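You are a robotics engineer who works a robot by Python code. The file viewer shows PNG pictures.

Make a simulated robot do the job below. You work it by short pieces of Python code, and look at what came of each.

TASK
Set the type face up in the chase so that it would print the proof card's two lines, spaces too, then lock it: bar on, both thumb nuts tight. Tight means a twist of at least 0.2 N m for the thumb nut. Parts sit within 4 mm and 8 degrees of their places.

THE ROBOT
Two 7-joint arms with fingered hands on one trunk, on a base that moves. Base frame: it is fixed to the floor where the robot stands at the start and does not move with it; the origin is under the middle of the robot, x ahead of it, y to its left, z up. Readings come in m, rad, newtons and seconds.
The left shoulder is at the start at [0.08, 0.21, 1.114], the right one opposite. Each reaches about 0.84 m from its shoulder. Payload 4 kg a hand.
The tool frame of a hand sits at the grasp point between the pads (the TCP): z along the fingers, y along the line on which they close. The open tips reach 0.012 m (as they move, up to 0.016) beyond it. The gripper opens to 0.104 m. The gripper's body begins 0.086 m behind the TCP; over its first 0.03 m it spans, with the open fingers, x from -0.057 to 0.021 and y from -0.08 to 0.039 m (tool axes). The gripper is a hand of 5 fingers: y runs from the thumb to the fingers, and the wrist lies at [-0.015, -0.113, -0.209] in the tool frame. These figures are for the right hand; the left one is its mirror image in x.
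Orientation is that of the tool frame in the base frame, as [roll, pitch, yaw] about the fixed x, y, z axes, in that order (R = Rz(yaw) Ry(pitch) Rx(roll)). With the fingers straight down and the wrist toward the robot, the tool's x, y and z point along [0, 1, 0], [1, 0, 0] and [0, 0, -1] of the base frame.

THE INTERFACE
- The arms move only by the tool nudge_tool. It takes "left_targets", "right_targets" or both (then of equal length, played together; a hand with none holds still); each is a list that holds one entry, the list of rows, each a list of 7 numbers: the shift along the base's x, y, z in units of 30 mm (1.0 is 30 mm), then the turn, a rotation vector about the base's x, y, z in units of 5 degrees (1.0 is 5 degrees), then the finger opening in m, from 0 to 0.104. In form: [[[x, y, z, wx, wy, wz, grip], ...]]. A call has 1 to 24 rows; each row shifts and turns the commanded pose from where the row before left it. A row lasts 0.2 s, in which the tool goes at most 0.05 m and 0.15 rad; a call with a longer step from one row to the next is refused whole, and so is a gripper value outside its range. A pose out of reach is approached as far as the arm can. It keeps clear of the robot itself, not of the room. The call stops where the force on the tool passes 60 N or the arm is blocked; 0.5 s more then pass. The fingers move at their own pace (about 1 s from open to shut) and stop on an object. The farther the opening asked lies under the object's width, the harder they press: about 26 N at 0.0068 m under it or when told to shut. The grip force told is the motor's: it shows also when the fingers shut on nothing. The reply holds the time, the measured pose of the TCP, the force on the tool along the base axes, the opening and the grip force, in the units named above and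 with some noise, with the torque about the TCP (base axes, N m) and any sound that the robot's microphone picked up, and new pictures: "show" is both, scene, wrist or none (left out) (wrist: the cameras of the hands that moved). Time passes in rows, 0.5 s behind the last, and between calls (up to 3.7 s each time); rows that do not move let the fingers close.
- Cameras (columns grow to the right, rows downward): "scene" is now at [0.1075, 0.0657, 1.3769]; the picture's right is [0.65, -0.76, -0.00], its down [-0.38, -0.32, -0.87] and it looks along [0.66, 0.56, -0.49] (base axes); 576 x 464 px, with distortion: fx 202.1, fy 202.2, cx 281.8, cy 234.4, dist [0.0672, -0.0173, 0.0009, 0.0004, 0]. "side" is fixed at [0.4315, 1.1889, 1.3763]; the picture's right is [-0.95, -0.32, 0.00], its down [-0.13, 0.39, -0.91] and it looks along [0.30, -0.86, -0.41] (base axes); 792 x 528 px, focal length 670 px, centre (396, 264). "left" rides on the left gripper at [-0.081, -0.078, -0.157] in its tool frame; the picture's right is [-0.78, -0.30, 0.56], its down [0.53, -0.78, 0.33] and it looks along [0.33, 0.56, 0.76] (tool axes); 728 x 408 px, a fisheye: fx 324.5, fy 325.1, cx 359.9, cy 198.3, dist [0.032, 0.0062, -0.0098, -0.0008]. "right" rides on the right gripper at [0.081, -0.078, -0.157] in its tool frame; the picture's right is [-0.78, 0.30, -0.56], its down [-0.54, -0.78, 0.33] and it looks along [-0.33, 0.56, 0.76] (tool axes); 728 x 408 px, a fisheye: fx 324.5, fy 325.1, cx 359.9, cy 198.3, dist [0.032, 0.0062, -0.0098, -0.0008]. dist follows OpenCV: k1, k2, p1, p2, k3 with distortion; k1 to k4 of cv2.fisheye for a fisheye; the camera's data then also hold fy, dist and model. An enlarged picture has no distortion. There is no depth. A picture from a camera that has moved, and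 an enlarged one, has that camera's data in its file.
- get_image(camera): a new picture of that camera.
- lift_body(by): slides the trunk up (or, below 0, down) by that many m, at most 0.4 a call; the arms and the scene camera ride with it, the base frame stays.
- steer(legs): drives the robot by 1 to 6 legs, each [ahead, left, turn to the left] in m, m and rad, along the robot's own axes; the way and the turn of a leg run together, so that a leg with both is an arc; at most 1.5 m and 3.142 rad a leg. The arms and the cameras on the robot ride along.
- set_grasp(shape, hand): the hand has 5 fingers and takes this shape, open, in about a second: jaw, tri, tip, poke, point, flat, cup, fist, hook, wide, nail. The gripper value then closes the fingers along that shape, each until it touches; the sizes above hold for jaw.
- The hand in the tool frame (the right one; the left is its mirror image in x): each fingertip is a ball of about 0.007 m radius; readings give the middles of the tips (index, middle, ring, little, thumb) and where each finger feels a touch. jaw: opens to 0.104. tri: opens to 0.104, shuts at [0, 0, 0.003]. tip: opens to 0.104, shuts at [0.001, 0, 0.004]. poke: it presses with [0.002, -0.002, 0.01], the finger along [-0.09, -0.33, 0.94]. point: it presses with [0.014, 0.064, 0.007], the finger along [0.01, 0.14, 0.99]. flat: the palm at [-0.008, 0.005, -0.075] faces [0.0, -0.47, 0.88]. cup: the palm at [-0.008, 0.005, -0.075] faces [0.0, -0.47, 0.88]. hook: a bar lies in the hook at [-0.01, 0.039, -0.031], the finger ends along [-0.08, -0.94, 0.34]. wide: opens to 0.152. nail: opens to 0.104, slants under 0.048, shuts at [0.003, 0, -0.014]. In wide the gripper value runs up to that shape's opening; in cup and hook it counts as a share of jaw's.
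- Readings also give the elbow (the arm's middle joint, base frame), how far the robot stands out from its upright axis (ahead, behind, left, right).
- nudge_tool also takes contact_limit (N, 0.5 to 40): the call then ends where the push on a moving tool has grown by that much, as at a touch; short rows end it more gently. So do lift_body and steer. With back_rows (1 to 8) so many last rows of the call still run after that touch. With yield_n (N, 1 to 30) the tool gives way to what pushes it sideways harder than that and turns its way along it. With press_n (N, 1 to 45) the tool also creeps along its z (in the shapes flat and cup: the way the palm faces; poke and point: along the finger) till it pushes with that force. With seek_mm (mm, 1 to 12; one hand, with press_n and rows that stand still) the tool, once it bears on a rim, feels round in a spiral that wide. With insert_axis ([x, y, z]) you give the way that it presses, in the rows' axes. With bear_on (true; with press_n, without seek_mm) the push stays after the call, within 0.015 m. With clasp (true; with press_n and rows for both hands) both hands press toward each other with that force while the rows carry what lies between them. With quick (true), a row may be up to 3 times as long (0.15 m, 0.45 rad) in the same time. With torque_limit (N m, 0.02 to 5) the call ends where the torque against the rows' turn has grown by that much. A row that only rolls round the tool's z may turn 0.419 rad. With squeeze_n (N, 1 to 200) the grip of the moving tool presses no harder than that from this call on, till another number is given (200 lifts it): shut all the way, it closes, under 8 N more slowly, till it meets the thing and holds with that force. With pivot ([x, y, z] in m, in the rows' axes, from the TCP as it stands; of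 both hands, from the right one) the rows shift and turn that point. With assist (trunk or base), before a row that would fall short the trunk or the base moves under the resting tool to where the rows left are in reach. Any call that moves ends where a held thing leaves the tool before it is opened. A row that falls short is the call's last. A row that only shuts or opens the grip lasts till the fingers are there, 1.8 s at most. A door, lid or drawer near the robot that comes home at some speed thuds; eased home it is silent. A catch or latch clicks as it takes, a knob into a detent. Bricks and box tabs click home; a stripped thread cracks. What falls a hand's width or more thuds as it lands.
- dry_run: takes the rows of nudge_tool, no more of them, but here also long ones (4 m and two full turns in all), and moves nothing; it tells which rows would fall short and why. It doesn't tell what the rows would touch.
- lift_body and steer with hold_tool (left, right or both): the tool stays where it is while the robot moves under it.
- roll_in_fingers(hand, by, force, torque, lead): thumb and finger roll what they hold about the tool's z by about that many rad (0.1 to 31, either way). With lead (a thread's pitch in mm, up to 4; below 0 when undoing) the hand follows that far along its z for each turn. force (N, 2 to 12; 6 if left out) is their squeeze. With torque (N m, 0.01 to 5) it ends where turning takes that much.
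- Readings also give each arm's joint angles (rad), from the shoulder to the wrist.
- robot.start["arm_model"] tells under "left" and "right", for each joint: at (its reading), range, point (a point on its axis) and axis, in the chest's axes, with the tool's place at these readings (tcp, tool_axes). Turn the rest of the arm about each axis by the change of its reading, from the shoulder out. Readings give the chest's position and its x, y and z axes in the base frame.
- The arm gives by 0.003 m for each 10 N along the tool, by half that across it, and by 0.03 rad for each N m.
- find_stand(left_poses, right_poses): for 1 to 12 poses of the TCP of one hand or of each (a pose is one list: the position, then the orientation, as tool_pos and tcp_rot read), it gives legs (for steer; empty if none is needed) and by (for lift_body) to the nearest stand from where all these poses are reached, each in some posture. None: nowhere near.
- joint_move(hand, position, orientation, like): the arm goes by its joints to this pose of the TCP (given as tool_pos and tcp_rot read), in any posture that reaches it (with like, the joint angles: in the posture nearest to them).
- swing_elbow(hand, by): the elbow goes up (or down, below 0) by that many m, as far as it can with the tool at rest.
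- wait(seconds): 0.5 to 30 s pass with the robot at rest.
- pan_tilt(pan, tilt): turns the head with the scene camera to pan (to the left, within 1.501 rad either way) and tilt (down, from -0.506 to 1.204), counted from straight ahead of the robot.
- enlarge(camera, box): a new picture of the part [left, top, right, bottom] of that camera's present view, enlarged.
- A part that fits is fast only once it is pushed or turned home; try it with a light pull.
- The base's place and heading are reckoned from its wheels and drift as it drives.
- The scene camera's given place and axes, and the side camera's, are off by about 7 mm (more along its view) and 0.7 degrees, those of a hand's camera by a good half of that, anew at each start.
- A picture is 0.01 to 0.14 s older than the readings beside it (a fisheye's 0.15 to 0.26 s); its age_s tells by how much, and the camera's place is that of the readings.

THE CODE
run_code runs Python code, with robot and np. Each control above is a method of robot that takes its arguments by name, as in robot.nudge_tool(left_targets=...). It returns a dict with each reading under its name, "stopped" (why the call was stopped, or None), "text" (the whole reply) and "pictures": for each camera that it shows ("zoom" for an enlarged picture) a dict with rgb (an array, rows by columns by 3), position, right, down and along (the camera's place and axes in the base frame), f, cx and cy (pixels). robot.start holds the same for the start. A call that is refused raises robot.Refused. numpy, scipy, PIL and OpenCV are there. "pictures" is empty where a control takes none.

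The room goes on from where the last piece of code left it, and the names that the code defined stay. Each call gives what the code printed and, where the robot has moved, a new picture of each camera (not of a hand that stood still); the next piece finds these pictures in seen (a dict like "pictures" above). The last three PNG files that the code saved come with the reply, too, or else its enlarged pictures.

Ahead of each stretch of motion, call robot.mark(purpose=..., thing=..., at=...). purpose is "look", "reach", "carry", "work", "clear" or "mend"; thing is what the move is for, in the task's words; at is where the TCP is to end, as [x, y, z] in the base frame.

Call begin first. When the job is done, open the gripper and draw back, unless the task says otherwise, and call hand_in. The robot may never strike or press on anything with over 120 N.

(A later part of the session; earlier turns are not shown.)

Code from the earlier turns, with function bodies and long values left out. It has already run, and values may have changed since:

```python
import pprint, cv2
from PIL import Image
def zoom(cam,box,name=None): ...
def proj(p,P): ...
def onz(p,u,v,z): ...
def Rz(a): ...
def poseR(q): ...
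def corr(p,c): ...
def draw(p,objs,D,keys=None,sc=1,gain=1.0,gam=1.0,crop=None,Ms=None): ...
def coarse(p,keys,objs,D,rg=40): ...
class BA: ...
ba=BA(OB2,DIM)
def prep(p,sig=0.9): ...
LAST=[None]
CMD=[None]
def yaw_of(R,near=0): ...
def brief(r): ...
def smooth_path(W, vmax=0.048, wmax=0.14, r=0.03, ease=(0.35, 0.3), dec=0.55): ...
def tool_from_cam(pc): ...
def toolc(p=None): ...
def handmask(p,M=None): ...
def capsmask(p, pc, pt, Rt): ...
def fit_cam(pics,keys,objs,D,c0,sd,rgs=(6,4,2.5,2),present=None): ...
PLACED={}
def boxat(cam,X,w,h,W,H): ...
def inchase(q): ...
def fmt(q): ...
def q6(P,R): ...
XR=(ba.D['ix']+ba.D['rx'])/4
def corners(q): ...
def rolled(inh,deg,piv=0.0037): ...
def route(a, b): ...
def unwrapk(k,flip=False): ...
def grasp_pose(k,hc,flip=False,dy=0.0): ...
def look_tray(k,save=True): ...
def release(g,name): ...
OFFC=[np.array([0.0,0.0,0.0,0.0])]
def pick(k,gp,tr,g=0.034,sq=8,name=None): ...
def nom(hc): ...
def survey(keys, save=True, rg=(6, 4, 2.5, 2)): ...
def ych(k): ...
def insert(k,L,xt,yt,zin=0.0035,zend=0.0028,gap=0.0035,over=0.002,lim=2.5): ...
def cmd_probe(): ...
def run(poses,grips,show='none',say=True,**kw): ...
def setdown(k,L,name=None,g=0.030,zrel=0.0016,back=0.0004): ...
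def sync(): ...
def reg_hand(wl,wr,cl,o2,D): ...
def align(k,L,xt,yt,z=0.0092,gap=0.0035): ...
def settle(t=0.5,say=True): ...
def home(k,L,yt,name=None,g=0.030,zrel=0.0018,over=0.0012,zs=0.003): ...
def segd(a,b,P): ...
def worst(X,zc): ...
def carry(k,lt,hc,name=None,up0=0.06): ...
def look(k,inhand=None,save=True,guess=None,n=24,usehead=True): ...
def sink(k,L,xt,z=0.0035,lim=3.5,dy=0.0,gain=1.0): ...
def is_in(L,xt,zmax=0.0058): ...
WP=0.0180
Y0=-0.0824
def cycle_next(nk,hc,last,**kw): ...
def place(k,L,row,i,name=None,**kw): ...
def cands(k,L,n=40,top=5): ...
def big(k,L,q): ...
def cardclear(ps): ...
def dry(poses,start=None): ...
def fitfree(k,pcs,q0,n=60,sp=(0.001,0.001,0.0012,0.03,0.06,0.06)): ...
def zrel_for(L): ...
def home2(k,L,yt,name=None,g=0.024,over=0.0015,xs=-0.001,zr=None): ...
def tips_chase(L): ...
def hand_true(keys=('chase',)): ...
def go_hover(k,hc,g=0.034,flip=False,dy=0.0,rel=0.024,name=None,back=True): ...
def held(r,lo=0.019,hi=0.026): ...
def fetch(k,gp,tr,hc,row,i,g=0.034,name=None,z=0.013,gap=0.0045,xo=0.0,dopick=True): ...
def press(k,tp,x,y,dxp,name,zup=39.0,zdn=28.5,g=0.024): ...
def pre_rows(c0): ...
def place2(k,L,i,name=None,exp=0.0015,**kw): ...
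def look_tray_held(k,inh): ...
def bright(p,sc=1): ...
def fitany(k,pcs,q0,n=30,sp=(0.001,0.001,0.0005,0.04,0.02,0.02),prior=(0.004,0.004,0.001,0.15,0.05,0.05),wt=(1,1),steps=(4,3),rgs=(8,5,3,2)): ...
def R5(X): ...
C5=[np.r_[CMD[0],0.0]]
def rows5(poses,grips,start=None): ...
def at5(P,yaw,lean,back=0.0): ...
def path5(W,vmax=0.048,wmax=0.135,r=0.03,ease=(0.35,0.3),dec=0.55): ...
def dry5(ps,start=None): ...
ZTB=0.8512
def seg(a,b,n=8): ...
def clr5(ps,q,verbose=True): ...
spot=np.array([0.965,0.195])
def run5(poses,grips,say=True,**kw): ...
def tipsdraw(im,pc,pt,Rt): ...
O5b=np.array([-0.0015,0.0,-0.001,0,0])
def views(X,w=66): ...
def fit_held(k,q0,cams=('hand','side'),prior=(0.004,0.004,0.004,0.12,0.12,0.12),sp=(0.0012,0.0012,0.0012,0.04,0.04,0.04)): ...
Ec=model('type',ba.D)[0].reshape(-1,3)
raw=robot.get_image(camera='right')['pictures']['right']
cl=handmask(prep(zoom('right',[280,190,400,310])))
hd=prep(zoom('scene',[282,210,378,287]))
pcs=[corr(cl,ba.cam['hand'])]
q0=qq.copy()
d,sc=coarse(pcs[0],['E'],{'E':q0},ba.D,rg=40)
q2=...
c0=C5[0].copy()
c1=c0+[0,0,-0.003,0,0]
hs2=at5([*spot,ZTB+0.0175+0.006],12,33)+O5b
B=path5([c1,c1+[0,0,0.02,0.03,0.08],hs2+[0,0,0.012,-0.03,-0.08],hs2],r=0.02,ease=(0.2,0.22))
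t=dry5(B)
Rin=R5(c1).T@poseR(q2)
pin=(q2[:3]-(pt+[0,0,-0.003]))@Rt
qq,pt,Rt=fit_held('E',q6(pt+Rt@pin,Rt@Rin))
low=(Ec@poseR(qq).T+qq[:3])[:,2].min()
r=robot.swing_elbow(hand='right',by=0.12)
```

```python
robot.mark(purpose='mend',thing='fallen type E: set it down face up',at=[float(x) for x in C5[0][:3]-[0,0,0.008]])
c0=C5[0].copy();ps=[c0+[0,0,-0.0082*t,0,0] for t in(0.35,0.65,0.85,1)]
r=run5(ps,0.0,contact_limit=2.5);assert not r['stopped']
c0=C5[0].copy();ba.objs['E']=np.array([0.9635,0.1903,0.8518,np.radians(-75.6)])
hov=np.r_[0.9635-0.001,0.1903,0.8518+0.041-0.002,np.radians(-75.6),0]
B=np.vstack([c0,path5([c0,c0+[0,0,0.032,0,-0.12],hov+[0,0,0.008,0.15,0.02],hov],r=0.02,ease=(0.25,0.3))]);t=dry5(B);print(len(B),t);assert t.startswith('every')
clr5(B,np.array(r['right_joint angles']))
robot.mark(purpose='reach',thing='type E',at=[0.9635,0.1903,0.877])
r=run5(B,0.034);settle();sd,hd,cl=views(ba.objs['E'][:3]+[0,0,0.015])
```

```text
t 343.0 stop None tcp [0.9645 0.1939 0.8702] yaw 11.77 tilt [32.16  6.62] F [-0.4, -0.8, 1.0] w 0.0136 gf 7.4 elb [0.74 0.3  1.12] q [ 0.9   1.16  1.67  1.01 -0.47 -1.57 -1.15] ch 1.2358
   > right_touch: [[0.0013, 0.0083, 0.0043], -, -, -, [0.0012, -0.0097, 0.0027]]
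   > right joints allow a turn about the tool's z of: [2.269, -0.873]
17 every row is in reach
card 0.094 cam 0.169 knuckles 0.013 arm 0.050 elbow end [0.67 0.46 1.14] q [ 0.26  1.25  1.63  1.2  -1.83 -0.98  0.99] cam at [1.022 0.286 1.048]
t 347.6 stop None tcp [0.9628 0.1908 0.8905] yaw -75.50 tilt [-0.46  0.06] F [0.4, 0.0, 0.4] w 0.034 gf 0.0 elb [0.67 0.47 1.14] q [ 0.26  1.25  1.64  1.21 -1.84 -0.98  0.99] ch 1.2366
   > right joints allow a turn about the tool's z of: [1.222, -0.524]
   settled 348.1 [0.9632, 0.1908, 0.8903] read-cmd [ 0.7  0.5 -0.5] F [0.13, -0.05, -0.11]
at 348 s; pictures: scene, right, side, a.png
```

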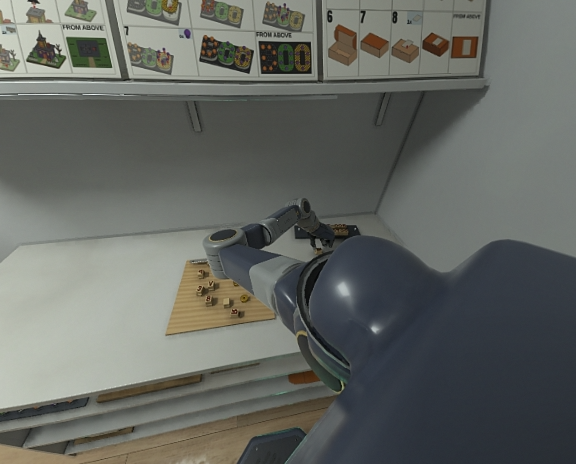

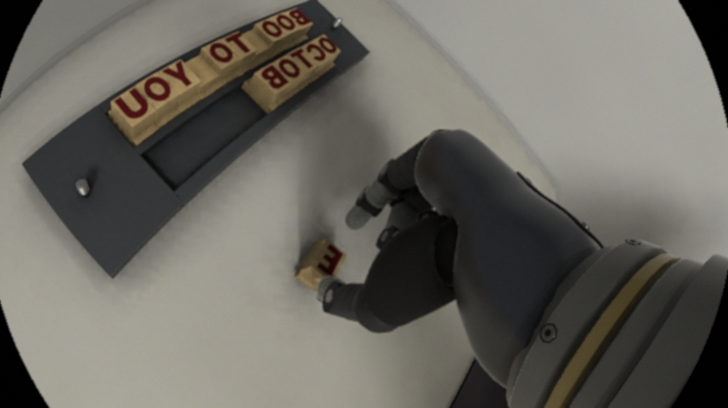

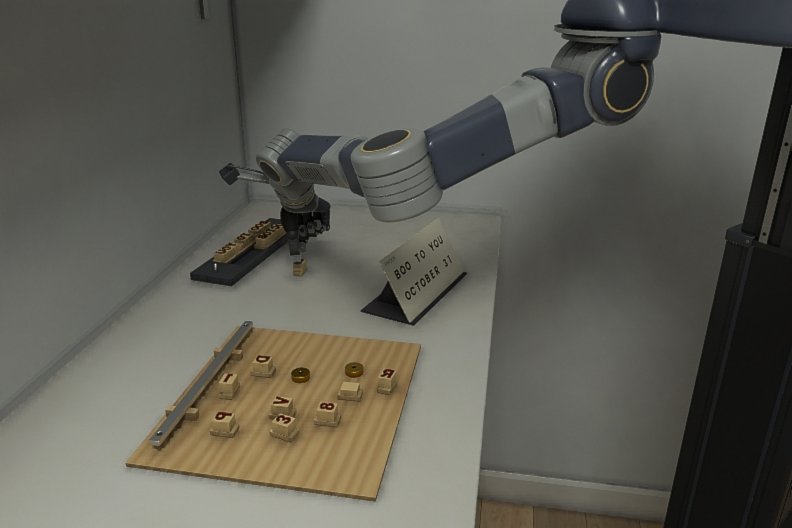

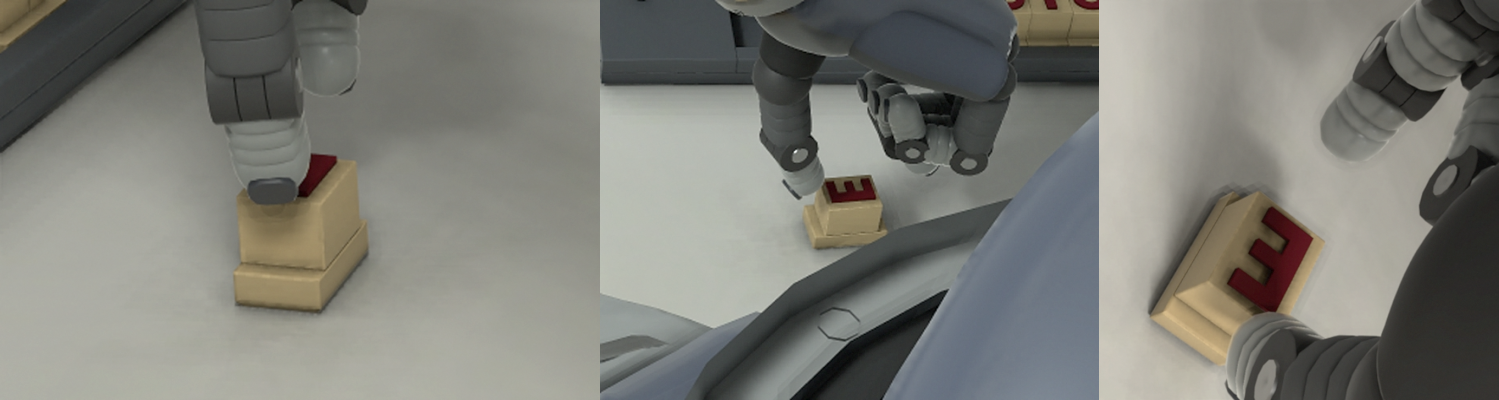

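```python
raw=robot.get_image(camera='right')['pictures']['right'];ob=dict(PLACED,chase=ba.objs['chase'])
wl=handmask(prep(zoom('right',[15,60,250,290])));wr=handmask(prep(zoom('right',[160,0,385,160])));cl=handmask(prep(zoom('right',[270,205,380,315])))
c=ba.cam['hand'].copy();d,sc=coarse(corr(wl,c),['chase'],ob,ba.D,rg=25);print(d,sc);c[:2]-=d/wl['f']*0.25
c,info=fit_cam([wl,wr],['chase'],ob,ba.D,c,[0.002]*3+[0.003]*3,rgs=(8,6,4,2.5,2));print(info,np.round(c-ba.cam['hand'],4))
pt,Rt=tool_from_cam(corr(raw,c));print('true-cmd',np.round((pt-C5[0][:3])*1000,2))
sd=prep(zoom('side',boxat('side',ba.objs['E'][:3],132,88,792,528)));capsmask(sd,corr(sd,ba.cam['side']),pt,Rt)
hd=prep(zoom('scene',[282,210,378,287]));capsmask(hd,corr(hd,ba.cam['head']),pt,Rt)
ch,i2=fit_cam([hd],['chase'],ob,ba.D,ba.cam['head'],[0.0005]*3+[0.002]*3,rgs=(3,2))
pcs=[corr(cl,c),corr(sd,ba.cam['side']),corr(hd,ch)]
q0=np.r_[ba.objs['E'],0,0];d,sc=coarse(pcs[0],['E'],{'E':q0},ba.D,rg=30);print(d,sc);q0[:3]=onz(pcs[0],*(proj(pcs[0],q0[:3])[0]+d),q0[2])
q3=fitany('E',pcs,q0,n=30,prior=(0.003,0.003,0.002,0.08,0.003,0.003),sp=(0.001,0.001,0.0007,0.03,0,0),wt=(0.7,1.4,1.2),steps=(5,2.5,2.5),rgs=(7,4,3,2))
u,v=proj(pcs[1],q3[:3]+[0,0,0.01])[0]
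Image.fromarray(np.hstack([cv2.resize(draw(pcs[0],{'E':q3},ba.D,gain=1.25,gam=0.75),(480,480),interpolation=cv2.INTER_AREA),draw(pcs[1],{'E':q3},ba.D,gain=1.3,gam=0.75,sc=3,crop=[int(u)-80,int(v)-80,int(u)+80,int(v)+80])])).save('look.png')
print('piece in tool',np.round((q3[:3]-pt)@Rt*1000,1))
```

```text
[-7  1] 0.02351473607037026
{'n': 742, 'inl': 0.99, 'med': 0.13} [0.0002 0.0001 0.0015 0.0006 0.0014 0.0021]
true-cmd [ 2.08 -0.69  1.43]
[-23  17] 0.011460112038688108
[0.9638 0.1929 0.8512] [-82.1   0.3   0. ] 287.6 [(278, 162), (166, 133), (47, 38)]
[0.9638 0.1929 0.8512] [-82.1   0.3  -0. ] 282.5 [(278, 148), (165, 132), (47, 36)]
[0.9638 0.1929 0.8512] [-82.1   0.2   0. ] 280.3 [(272, 140), (165, 128), (47, 36)]
piece in tool [ 0.  -3.7 41. ]
at 348 s; pictures: look.png
```

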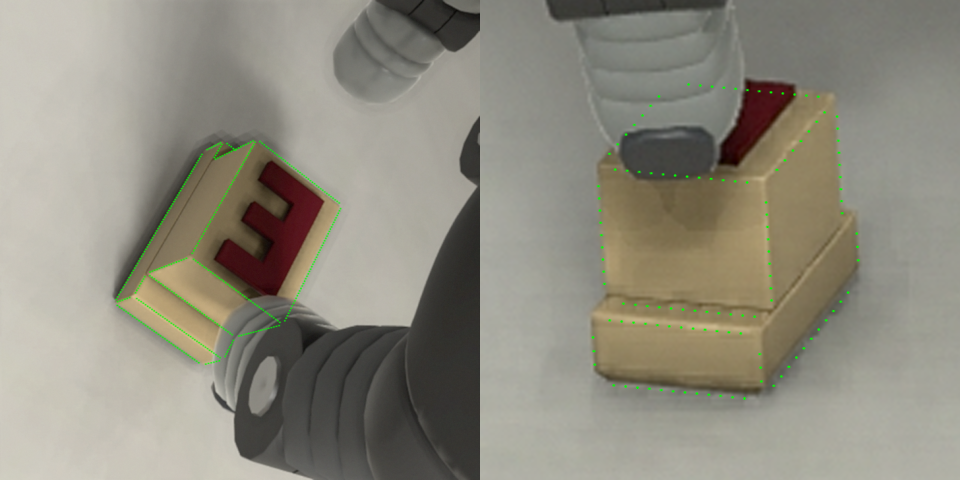

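```python
CMD[0]=C5[0][:4].copy();ba.objs['E']=np.r_[q3[:2],0.8515,q3[3]];hc=0.0212
gp=grasp_pose('E',hc);tr=np.r_[pt,yaw_of(Rt,CMD[0][3])];print(np.round((gp-tr)[:3]*1000,1),np.degrees(gp[3]-tr[3]))
r=pick('E',gp,tr,name='type E');assert not r['stopped'] and held(r)
def carry_direct(k,lt,hc,name=None):
    c=ba.objs['chase'];P=c[:3]+Rz(c[3])@(np.array(lt)+[0,0,ba.D['h1']+hc+0.0036])
    hov=np.r_[P,c[3]]+OFFC[0];c0=CMD[0].copy();up=c0.copy();up[2]=hov[2]+0.03
    ps=smooth_path([c0,up,hov+[0,0,0.04,0],hov],r=[0.03,0.025],ease=(0.25,0.22));t=dry(ps);assert t.startswith('every'),t
    robot.mark(purpose='carry',thing=(name or 'type '+k[0])+' into the chase',at=[float(x) for x in P-[0,0,lt[2]]])
    r=run(ps,0.0);assert not r['stopped'];return settle()
lt=[-XR,Y0+5*WP+0.005,0.0135];carry_direct('E',lt,hc,'type E');assert held(LAST[0])
L=look('E',nom(hc+0.0006));l,_=inchase(L['q']);print('   arrival error',np.round((l-lt)*1000,2),'in hand',np.round(L['inhand'][0]*1000,1),'ok',L['ok'])
print({k:fmt(v) for k,v in PLACED.items() if inchase(v)[0][0]<0})
```

```text
[ -0.8   3.3 -15.6] -6.604185193313903
t 350.6 stop None tcp [0.9632 0.1931 0.8756] yaw -82.38 tilt [-0.15 -0.02] F [0.5, -0.4, 0.3] w 0.0155 gf 7.6 elb [0.68 0.46 1.13] q [ 0.29  1.22  1.61  1.12 -1.86 -1.06  1.17] ch 1.2365
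   > right_touch: [[0.0006, 0.0101, 0.0041], -, -, -, [0.0002, -0.0122, 0.0023]]
   > right joints allow a turn about the tool's z of: [1.047, -0.524]
t 355.1 stop None tcp [1.0754 0.1504 0.895 ] yaw 1.96 tilt [-0.23 -0.1 ] F [0.1, 1.0, 0.1] w 0.0152 gf 7.7 elb [0.76 0.33 1.2 ] q [ 0.79  1.44  1.87  0.88 -1.07 -0.84 -1.06] ch 1.2335
   > right_touch: [[0.0005, 0.0096, 0.0038], -, -, -, [-0.0004, -0.012, 0.0026]]
   > right joints allow a turn about the tool's z of: [1.571, -0.873]
   settled 355.6 [1.0755, 0.1503, 0.8952] read-cmd [ 0.2 -1.  -0.8] F [0.32, -0.04, 0.06]
E x -20.22 y 13.06 z 12.97  rot [-1.18 -0.19  0.1 ] | per cam [(236, 188), (129, 100)] agree 3 / 24 cam 0.96 0.75 0.83
   arrival error [-1.9   0.46 -0.53] in hand [ 1.6 -2.1 24.6] ok True
{'O6': 'x -18.15 y -82.10 z 0.23  rot [ 0.5  -0.37  0.99]', 'C': 'x -18.52 y -64.37 z 0.28  rot [-0.9  -0.39  1.1 ]', 'T2': 'x -18.32 y -46.38 z 0.60  rot [0. 0. 0.]', 'O5': 'x -18.42 y -28.54 z 0.62  rot [-1.85 -1.2  -0.08]', 'B1': 'x -18.49 y -10.27 z 0.78  rot [-1.69 -1.4  -0.37]'}
at 356 s; pictures: scene, right, side, look.png
```

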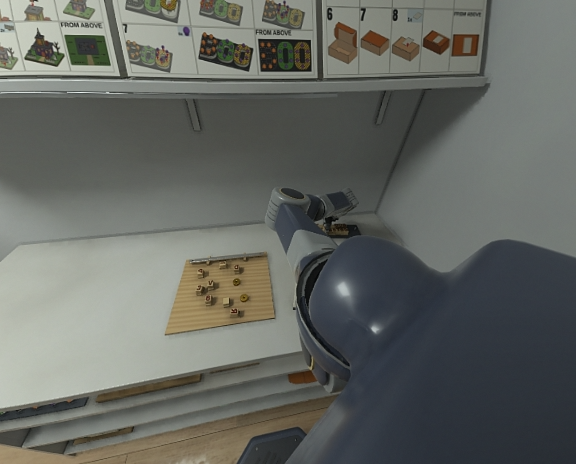

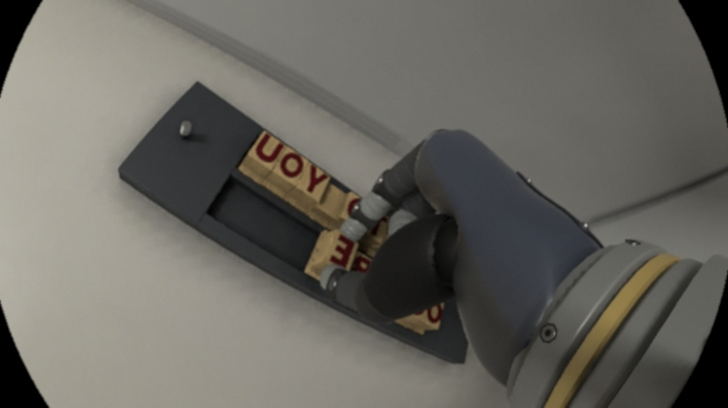

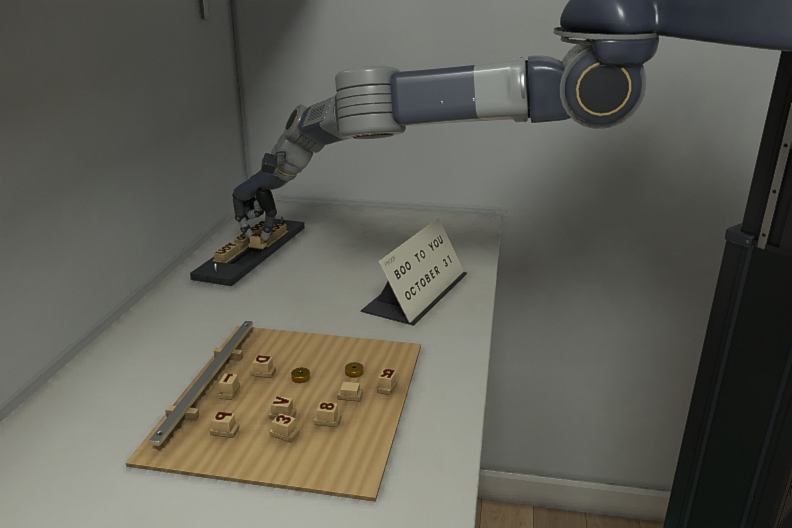

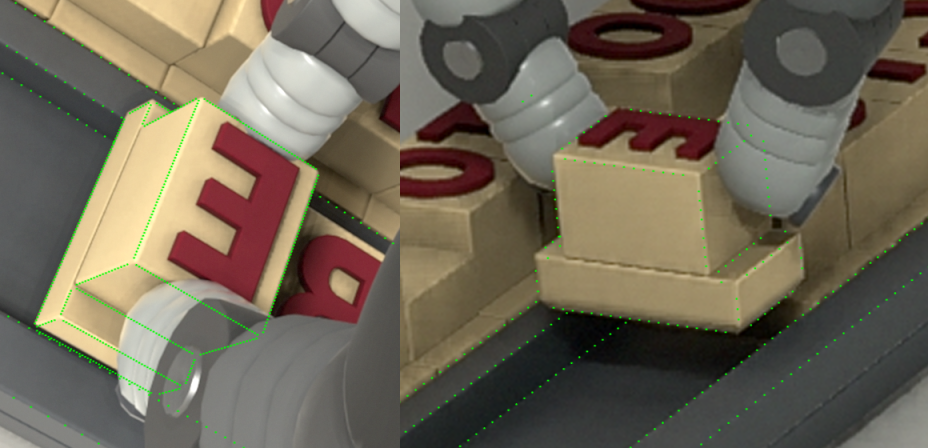

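```python
L,ok=place2('E',L,5,'type E');print(ok)
```

```text
settled 357.1 [1.076, 0.1508, 0.8921] read-cmd [-0.3  1.  -1. ] F [0.17, -0.65, -0.37]
E x -19.45 y 12.57 z 10.67  rot [-1.22  0.24 -0.25] | per cam [(243, 207), (119, 101)] agree 1 / 24 cam 0.97 0.69 0.82
   asked [ 0.97 -1.46 -2.97] got [ 0.77 -0.48 -2.3 ]
   settled 358.5 [1.0791, 0.1486, 0.8881] read-cmd [ 1.5 -0.3  1. ] F [-0.32, 0.62, -0.29]
E x -18.40 y 11.09 z 5.83  rot [ 0.2   0.11 -0.06] | per cam [(208, 172), (116, 102)] agree 14 / 24 cam 0.97 0.69 0.83
   asked [ 1.24 -0.97 -5.97] got [ 1.05 -1.48 -4.84]
t 360.3 stop None tcp [1.0771 0.1444 0.8875] yaw 1.96 tilt [-0.23 -0.1 ] F [-0.7, -0.6, 0.3] w 0.0236 gf 0.0 elb [0.76 0.33 1.2 ] q [ 0.82  1.42  1.86  0.85 -1.06 -0.83 -1.06] ch 1.2335
   > right_touch: [[0.0034, 0.0272, 0.0056], -, -, -, -]
   > right joints allow a turn about the tool's z of: [1.396, -0.698]
   settled 360.8 [1.0771, 0.1443, 0.8877] read-cmd [0.3 0.  1.4] F [-0.67, -0.41, 0.53]
E x -18.44 y 7.52 z 0.69  rot [-0.57 -0.1  -0.4 ] | per cam [(262, 211), (110, 92)] agree 11 / 24 cam 0.89 0.71 0.81
   touch [[0.0027, 0.0267, 0.0059], None, None, None, None] index at [ 0.7073  4.0241 25.9991]
True
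at 361 s; pictures: scene, right, side, look.png
```

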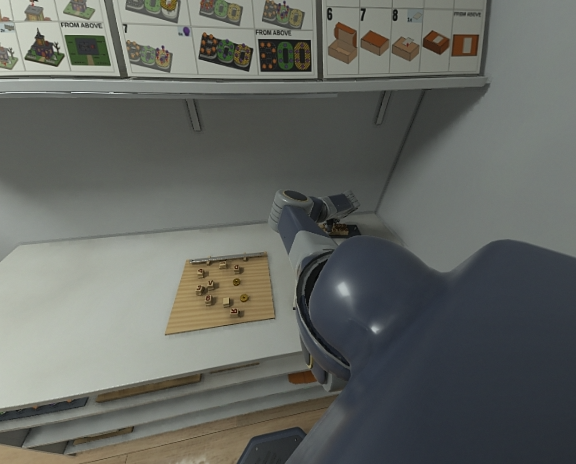

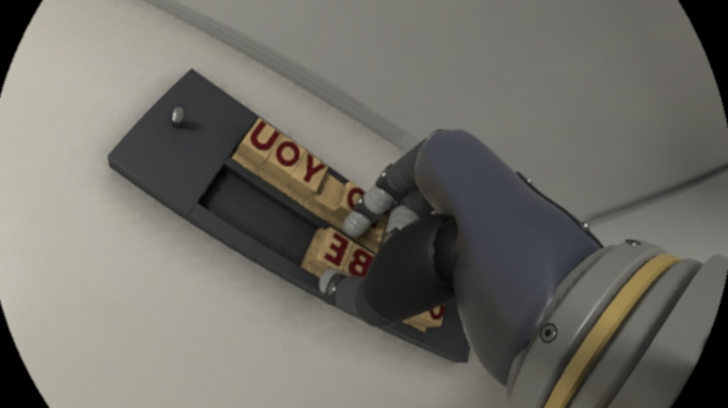

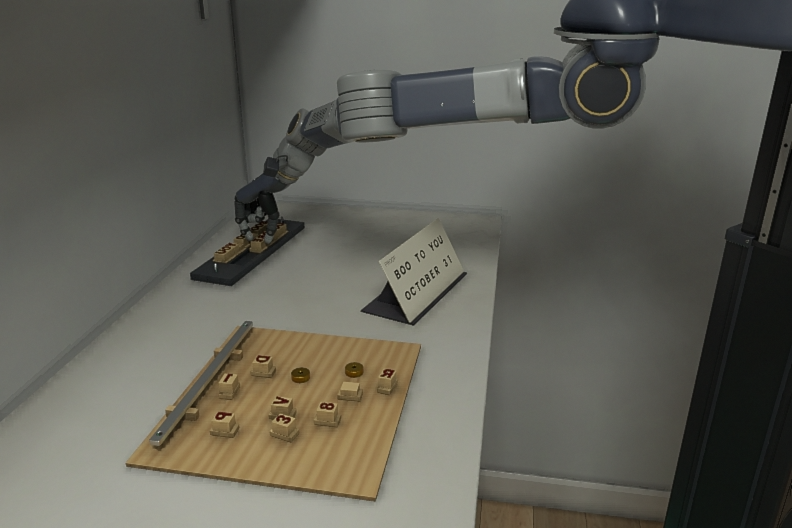

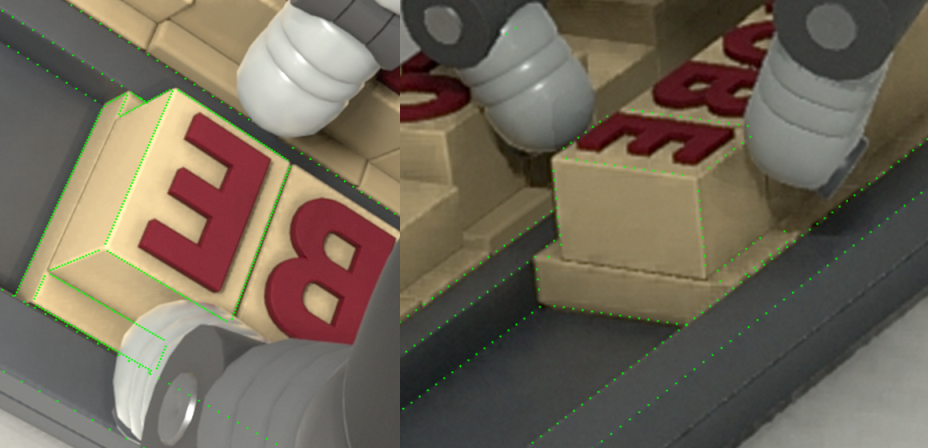

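```python
gp,tr=cycle_next('R',0.0212,'E',name='type R')
```

```text
t 365.6 stop None tcp [0.6777 0.4934 0.8966] yaw -88.74 tilt [-0.2  -0.12] F [0.1, 0.7, -0.3] w 0.0337 gf 0.1 elb [0.37 0.54 1.17] q [-0.88  1.35  1.79  1.51 -1.98 -1.54  1.91] ch 1.2321
   > right joints allow a turn about the tool's z of: [1.571, -3.142]
   settled 366.1 [0.6776, 0.4934, 0.8965] read-cmd [-0.2  2.8 -0.1] F [-0.11, 0.13, 0.31]
tray look {'n': 607, 'inl': 0.74, 'med': 0.6} piece moved [0.03 0.01] -0.3 154 206 true-cmd [-0.39  2.55  1.29] 0.16
   to go [  1.9  -2.1 -15.4]
  placed E x -18.63 y 7.98 z 0.74  rot [-1.52 -1.09 -2.41] [(140, 122), (55, 55)]
at 366 s; pictures: scene, right, side, tray.png, survey.png
```

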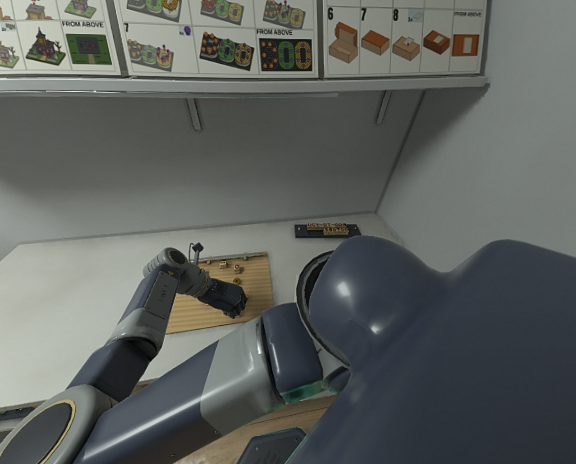

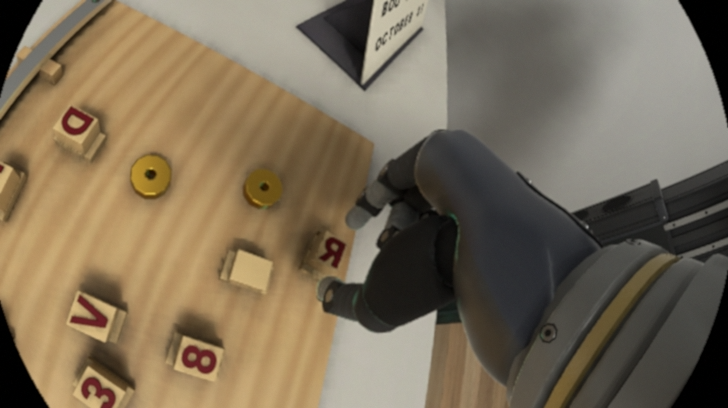

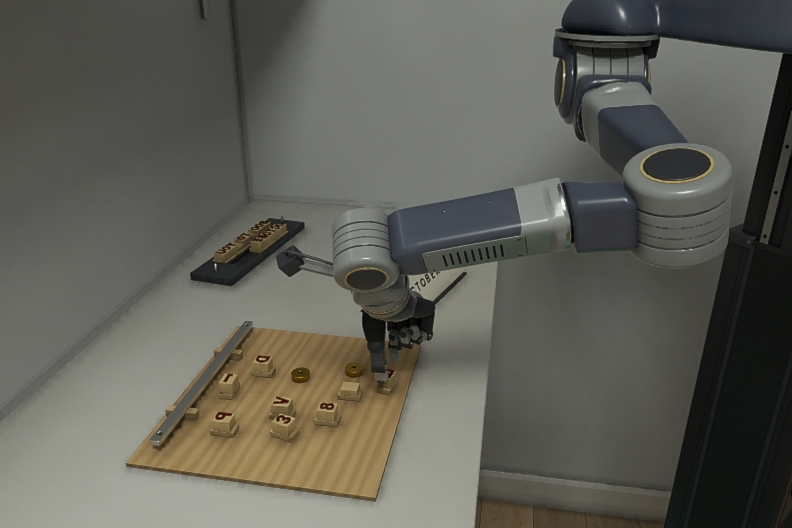

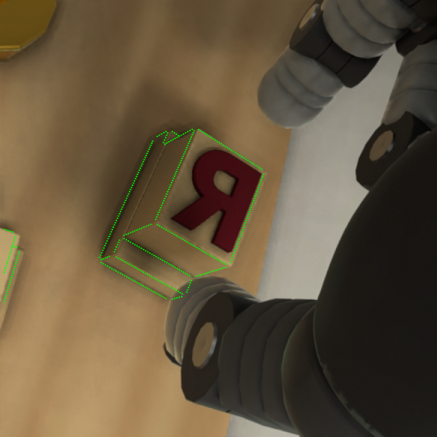

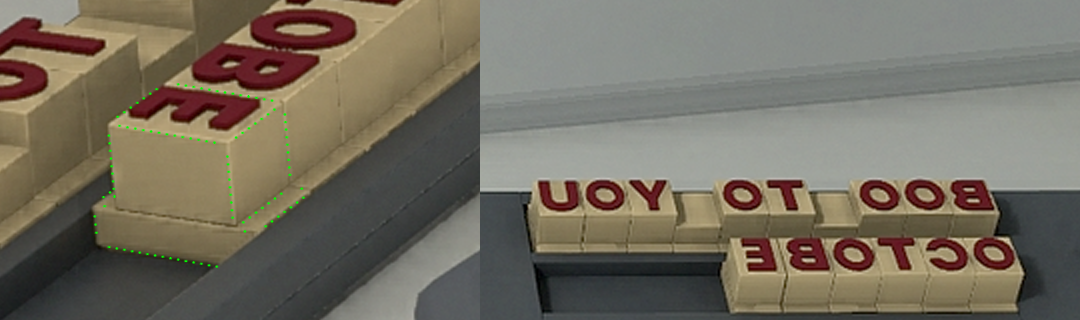

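```python
NUTP=[dict(raw=robot.get_image(camera='right')['pictures']['right'],a=zoom('right',[110,135,190,215]),b=zoom('right',[225,150,305,230]),w=zoom('right',[40,80,400,400]),tr=tr.copy())]
Image.fromarray(np.hstack([cv2.resize(bright(NUTP[0][k]),(480,480),interpolation=cv2.INTER_AREA) for k in'ab'])).save('a.png')
L=fetch('R',gp,tr,0.0212,-1,6,gap=0.005,z=0.0135,name='type R')
```

```text
t 368.4 stop None tcp [0.6787 0.4885 0.881 ] yaw -89.31 tilt [-0.2  -0.12] F [0.2, 0.9, -0.3] w 0.0194 gf 8.6 elb [0.38 0.54 1.16] q [-0.87  1.33  1.82  1.5  -1.97 -1.51  1.93] ch 1.2288
   > right_touch: [[-0.0003, 0.0083, 0.0041], -, -, -, [0.0006, -0.013, 0.0026]]
   > right joints allow a turn about the tool's z of: [1.571, -3.316]
t 372.9 stop None tcp [1.0787 0.1703 0.8968] yaw 1.79 tilt [-0.1  -0.38] F [1.0, 0.8, -0.4] w 0.017 gf 7.8 elb [0.76 0.35 1.2 ] q [ 0.74  1.48  1.9   0.92 -1.12 -0.82 -1.04] ch 1.2231
   > right_touch: [[0.0014, 0.0102, 0.0054], -, -, -, [0.0005, -0.0119, 0.0038]]
   > right joints allow a turn about the tool's z of: [1.571, -0.873]
   settled 373.4 [1.0787, 0.1705, 0.8969] read-cmd [3.9 1.2 0.9] F [-0.05, 0.07, 0.09]
R x -18.57 y 32.12 z 13.52  rot [-0.7   0.64  1.04] | per cam [(246, 204), (130, 115)] agree 3 / 24 cam 0.95 0.73 0.82
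   arrival error [-0.25  1.52  0.02] in hand [ 1.1 -2.5 25.2] ok True
at 373 s; pictures: scene, right, side, a.png, look.png
```

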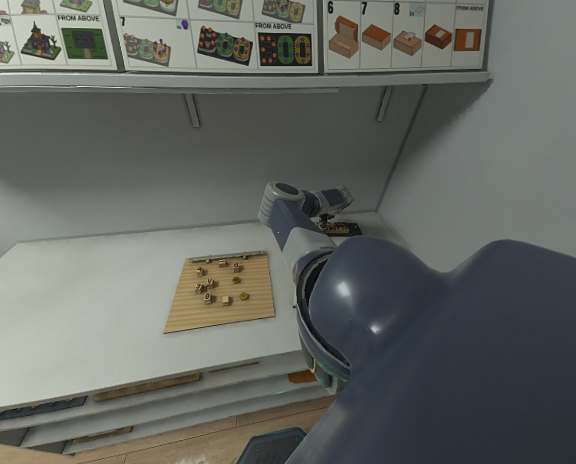

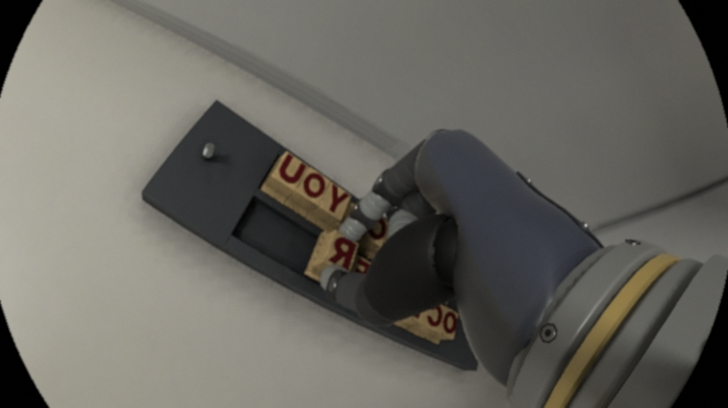

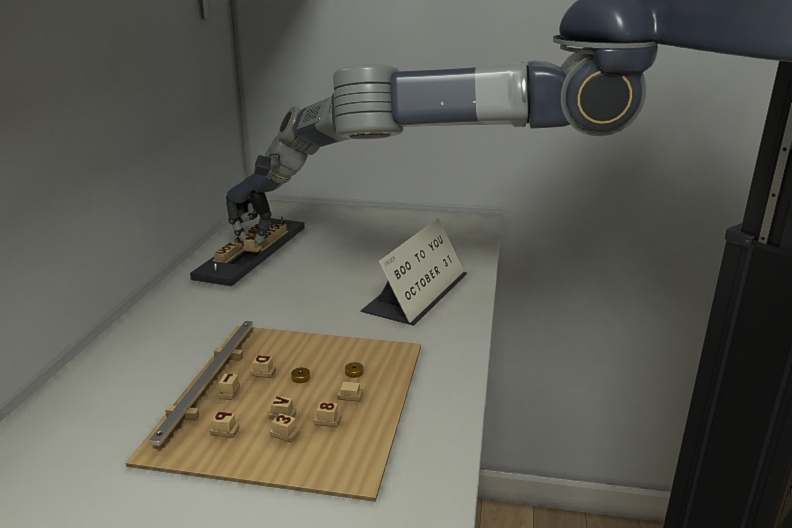

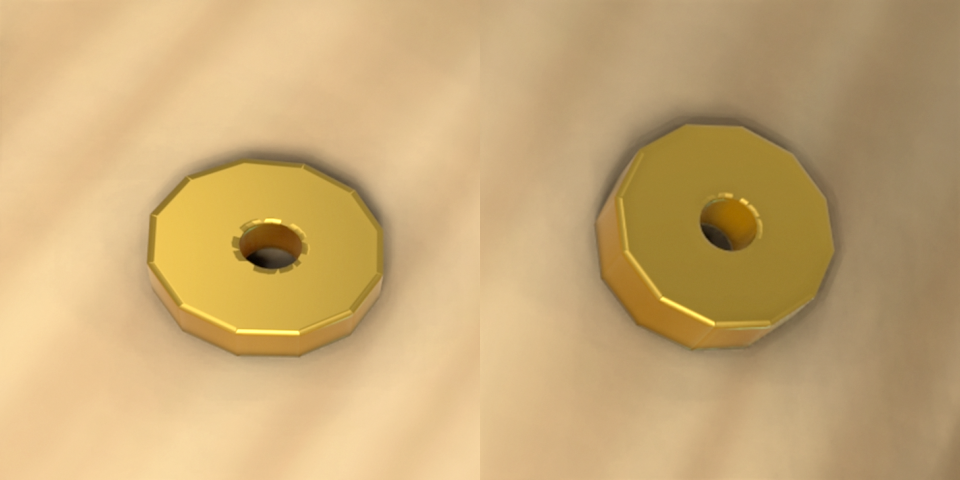

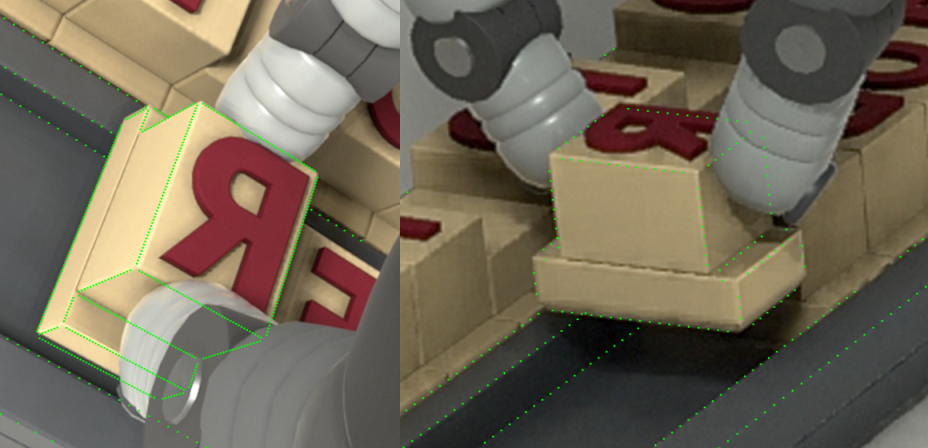

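```python
L,ok=place2('R',L,6,'type R');print(ok)
```

```text
settled 374.9 [1.0781, 0.1678, 0.8938] read-cmd [1.3 0.5 1.3] F [-0.14, 0.19, -0.16]
R x -18.33 y 29.55 z 9.74  rot [-0.72  0.49  1.1 ] | per cam [(232, 200), (132, 112)] agree 14 / 24 cam 0.96 0.72 0.83
   asked [ 1.94 -2.   -3.52] got [ 0.23 -2.57 -3.78]
   settled 376.4 [1.0776, 0.1682, 0.8875] read-cmd [0.7 0.9 0. ] F [0.51, 0.13, -0.06]
R x -18.73 y 29.82 z 5.18  rot [0.95 0.73 0.19] | per cam [(210, 161), (114, 101)] agree 17 / 24 cam 0.95 0.6 0.88
   asked [ 0.12 -0.   -5.04] got [-0.39  0.27 -4.56]
t 378.2 stop None tcp [1.0748 0.1617 0.888 ] yaw 1.79 tilt [-0.1  -0.38] F [-0.4, 1.0, 0.0] w 0.0249 gf 0.1 elb [0.76 0.34 1.2 ] q [ 0.76  1.46  1.9   0.91 -1.1  -0.82 -1.06] ch 1.2231
   > right joints allow a turn about the tool's z of: [1.571, -0.873]
   settled 378.7 [1.0749, 0.162, 0.888] read-cmd [-1.3  0.   0.7] F [0.13, 0.25, -0.03]
R x -18.46 y 25.88 z 1.15  rot [-0.81  0.04  0.  ] | per cam [(259, 210), (98, 84)] agree 9 / 24 cam 0.93 0.76 0.85
   touch None index at [ 2.3118 21.9425 25.9095]
True
at 379 s; pictures: scene, right, side, look.png
```

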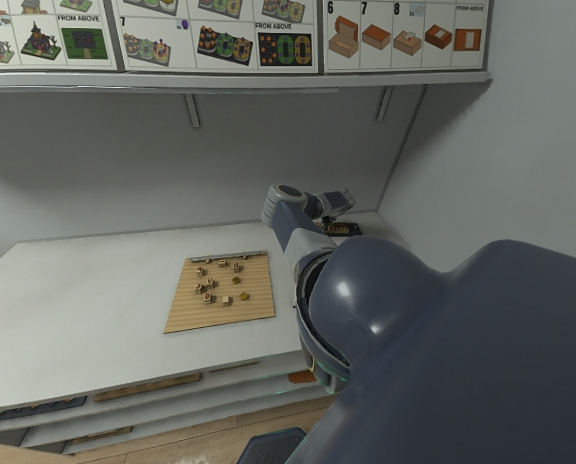

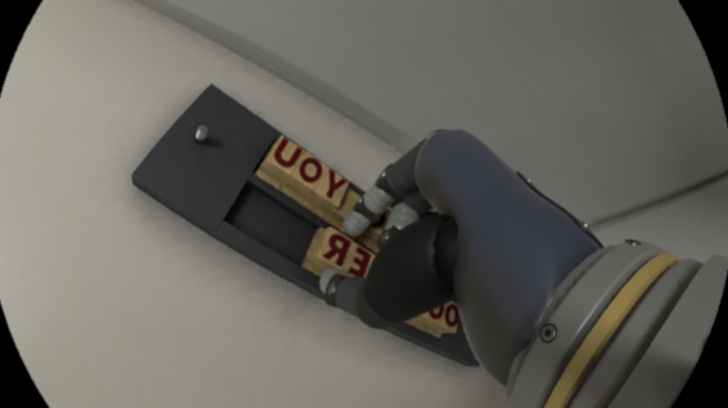

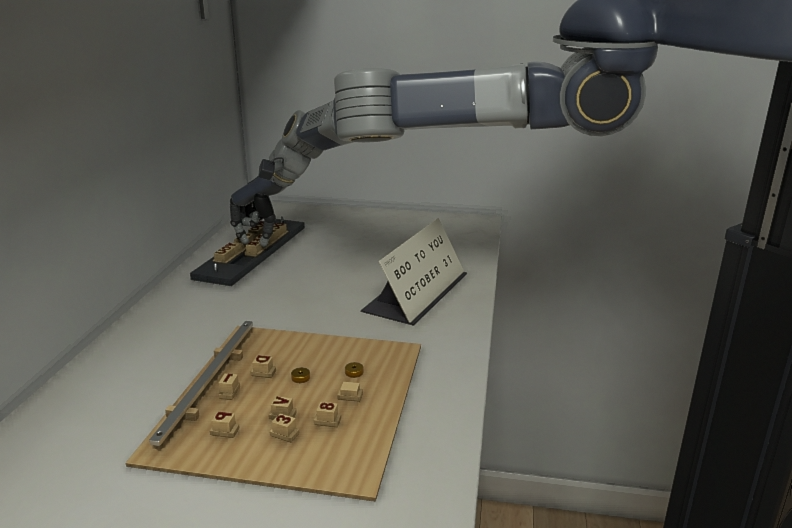

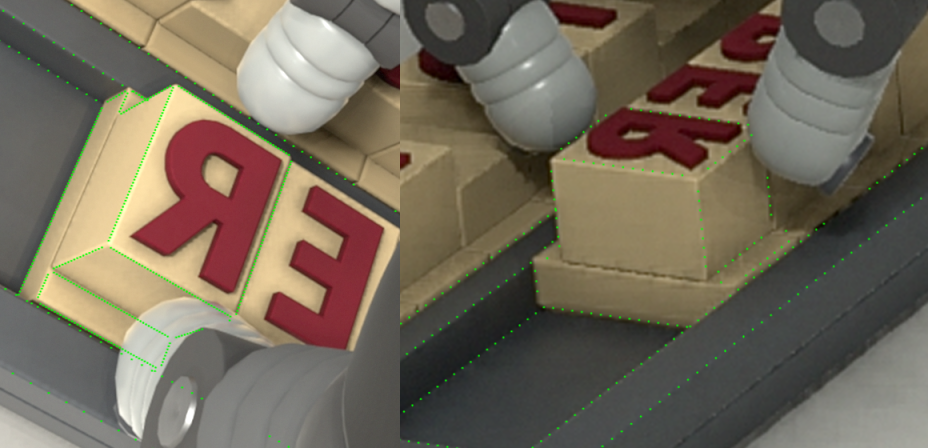

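```python
gp,tr=cycle_next('S2',0.0163,'R',name='space')
```

```text
t 384.5 stop None tcp [0.716  0.5277 0.897 ] yaw 11.41 tilt [-0.27 -0.09] F [0.5, -0.7, 0.0] w 0.0298 gf 0.1 elb [0.41 0.34 0.94] q [-1.11  0.35  1.23  2.01 -0.66 -1.51  0.39] ch 1.2217
   > right joints allow a turn about the tool's z of: [2.967, -1.571]
   settled 385.0 [0.716, 0.528, 0.8967] read-cmd [-0.6  2.5  0.1] F [-0.22, -0.09, 0.19]
tray look {'n': 651, 'inl': 0.82, 'med': 0.4} piece moved [0.02 0.  ] -0.1 128 193 true-cmd [0.11 3.15 1.81] -0.03
   to go [  1.4  -2.6 -20.8]
  placed R x -18.33 y 25.40 z 0.73  rot [-1.71 -1.14 -0.22] [(143, 136), (51, 50)]
at 385 s; pictures: scene, right, side, tray.png, survey.png
```

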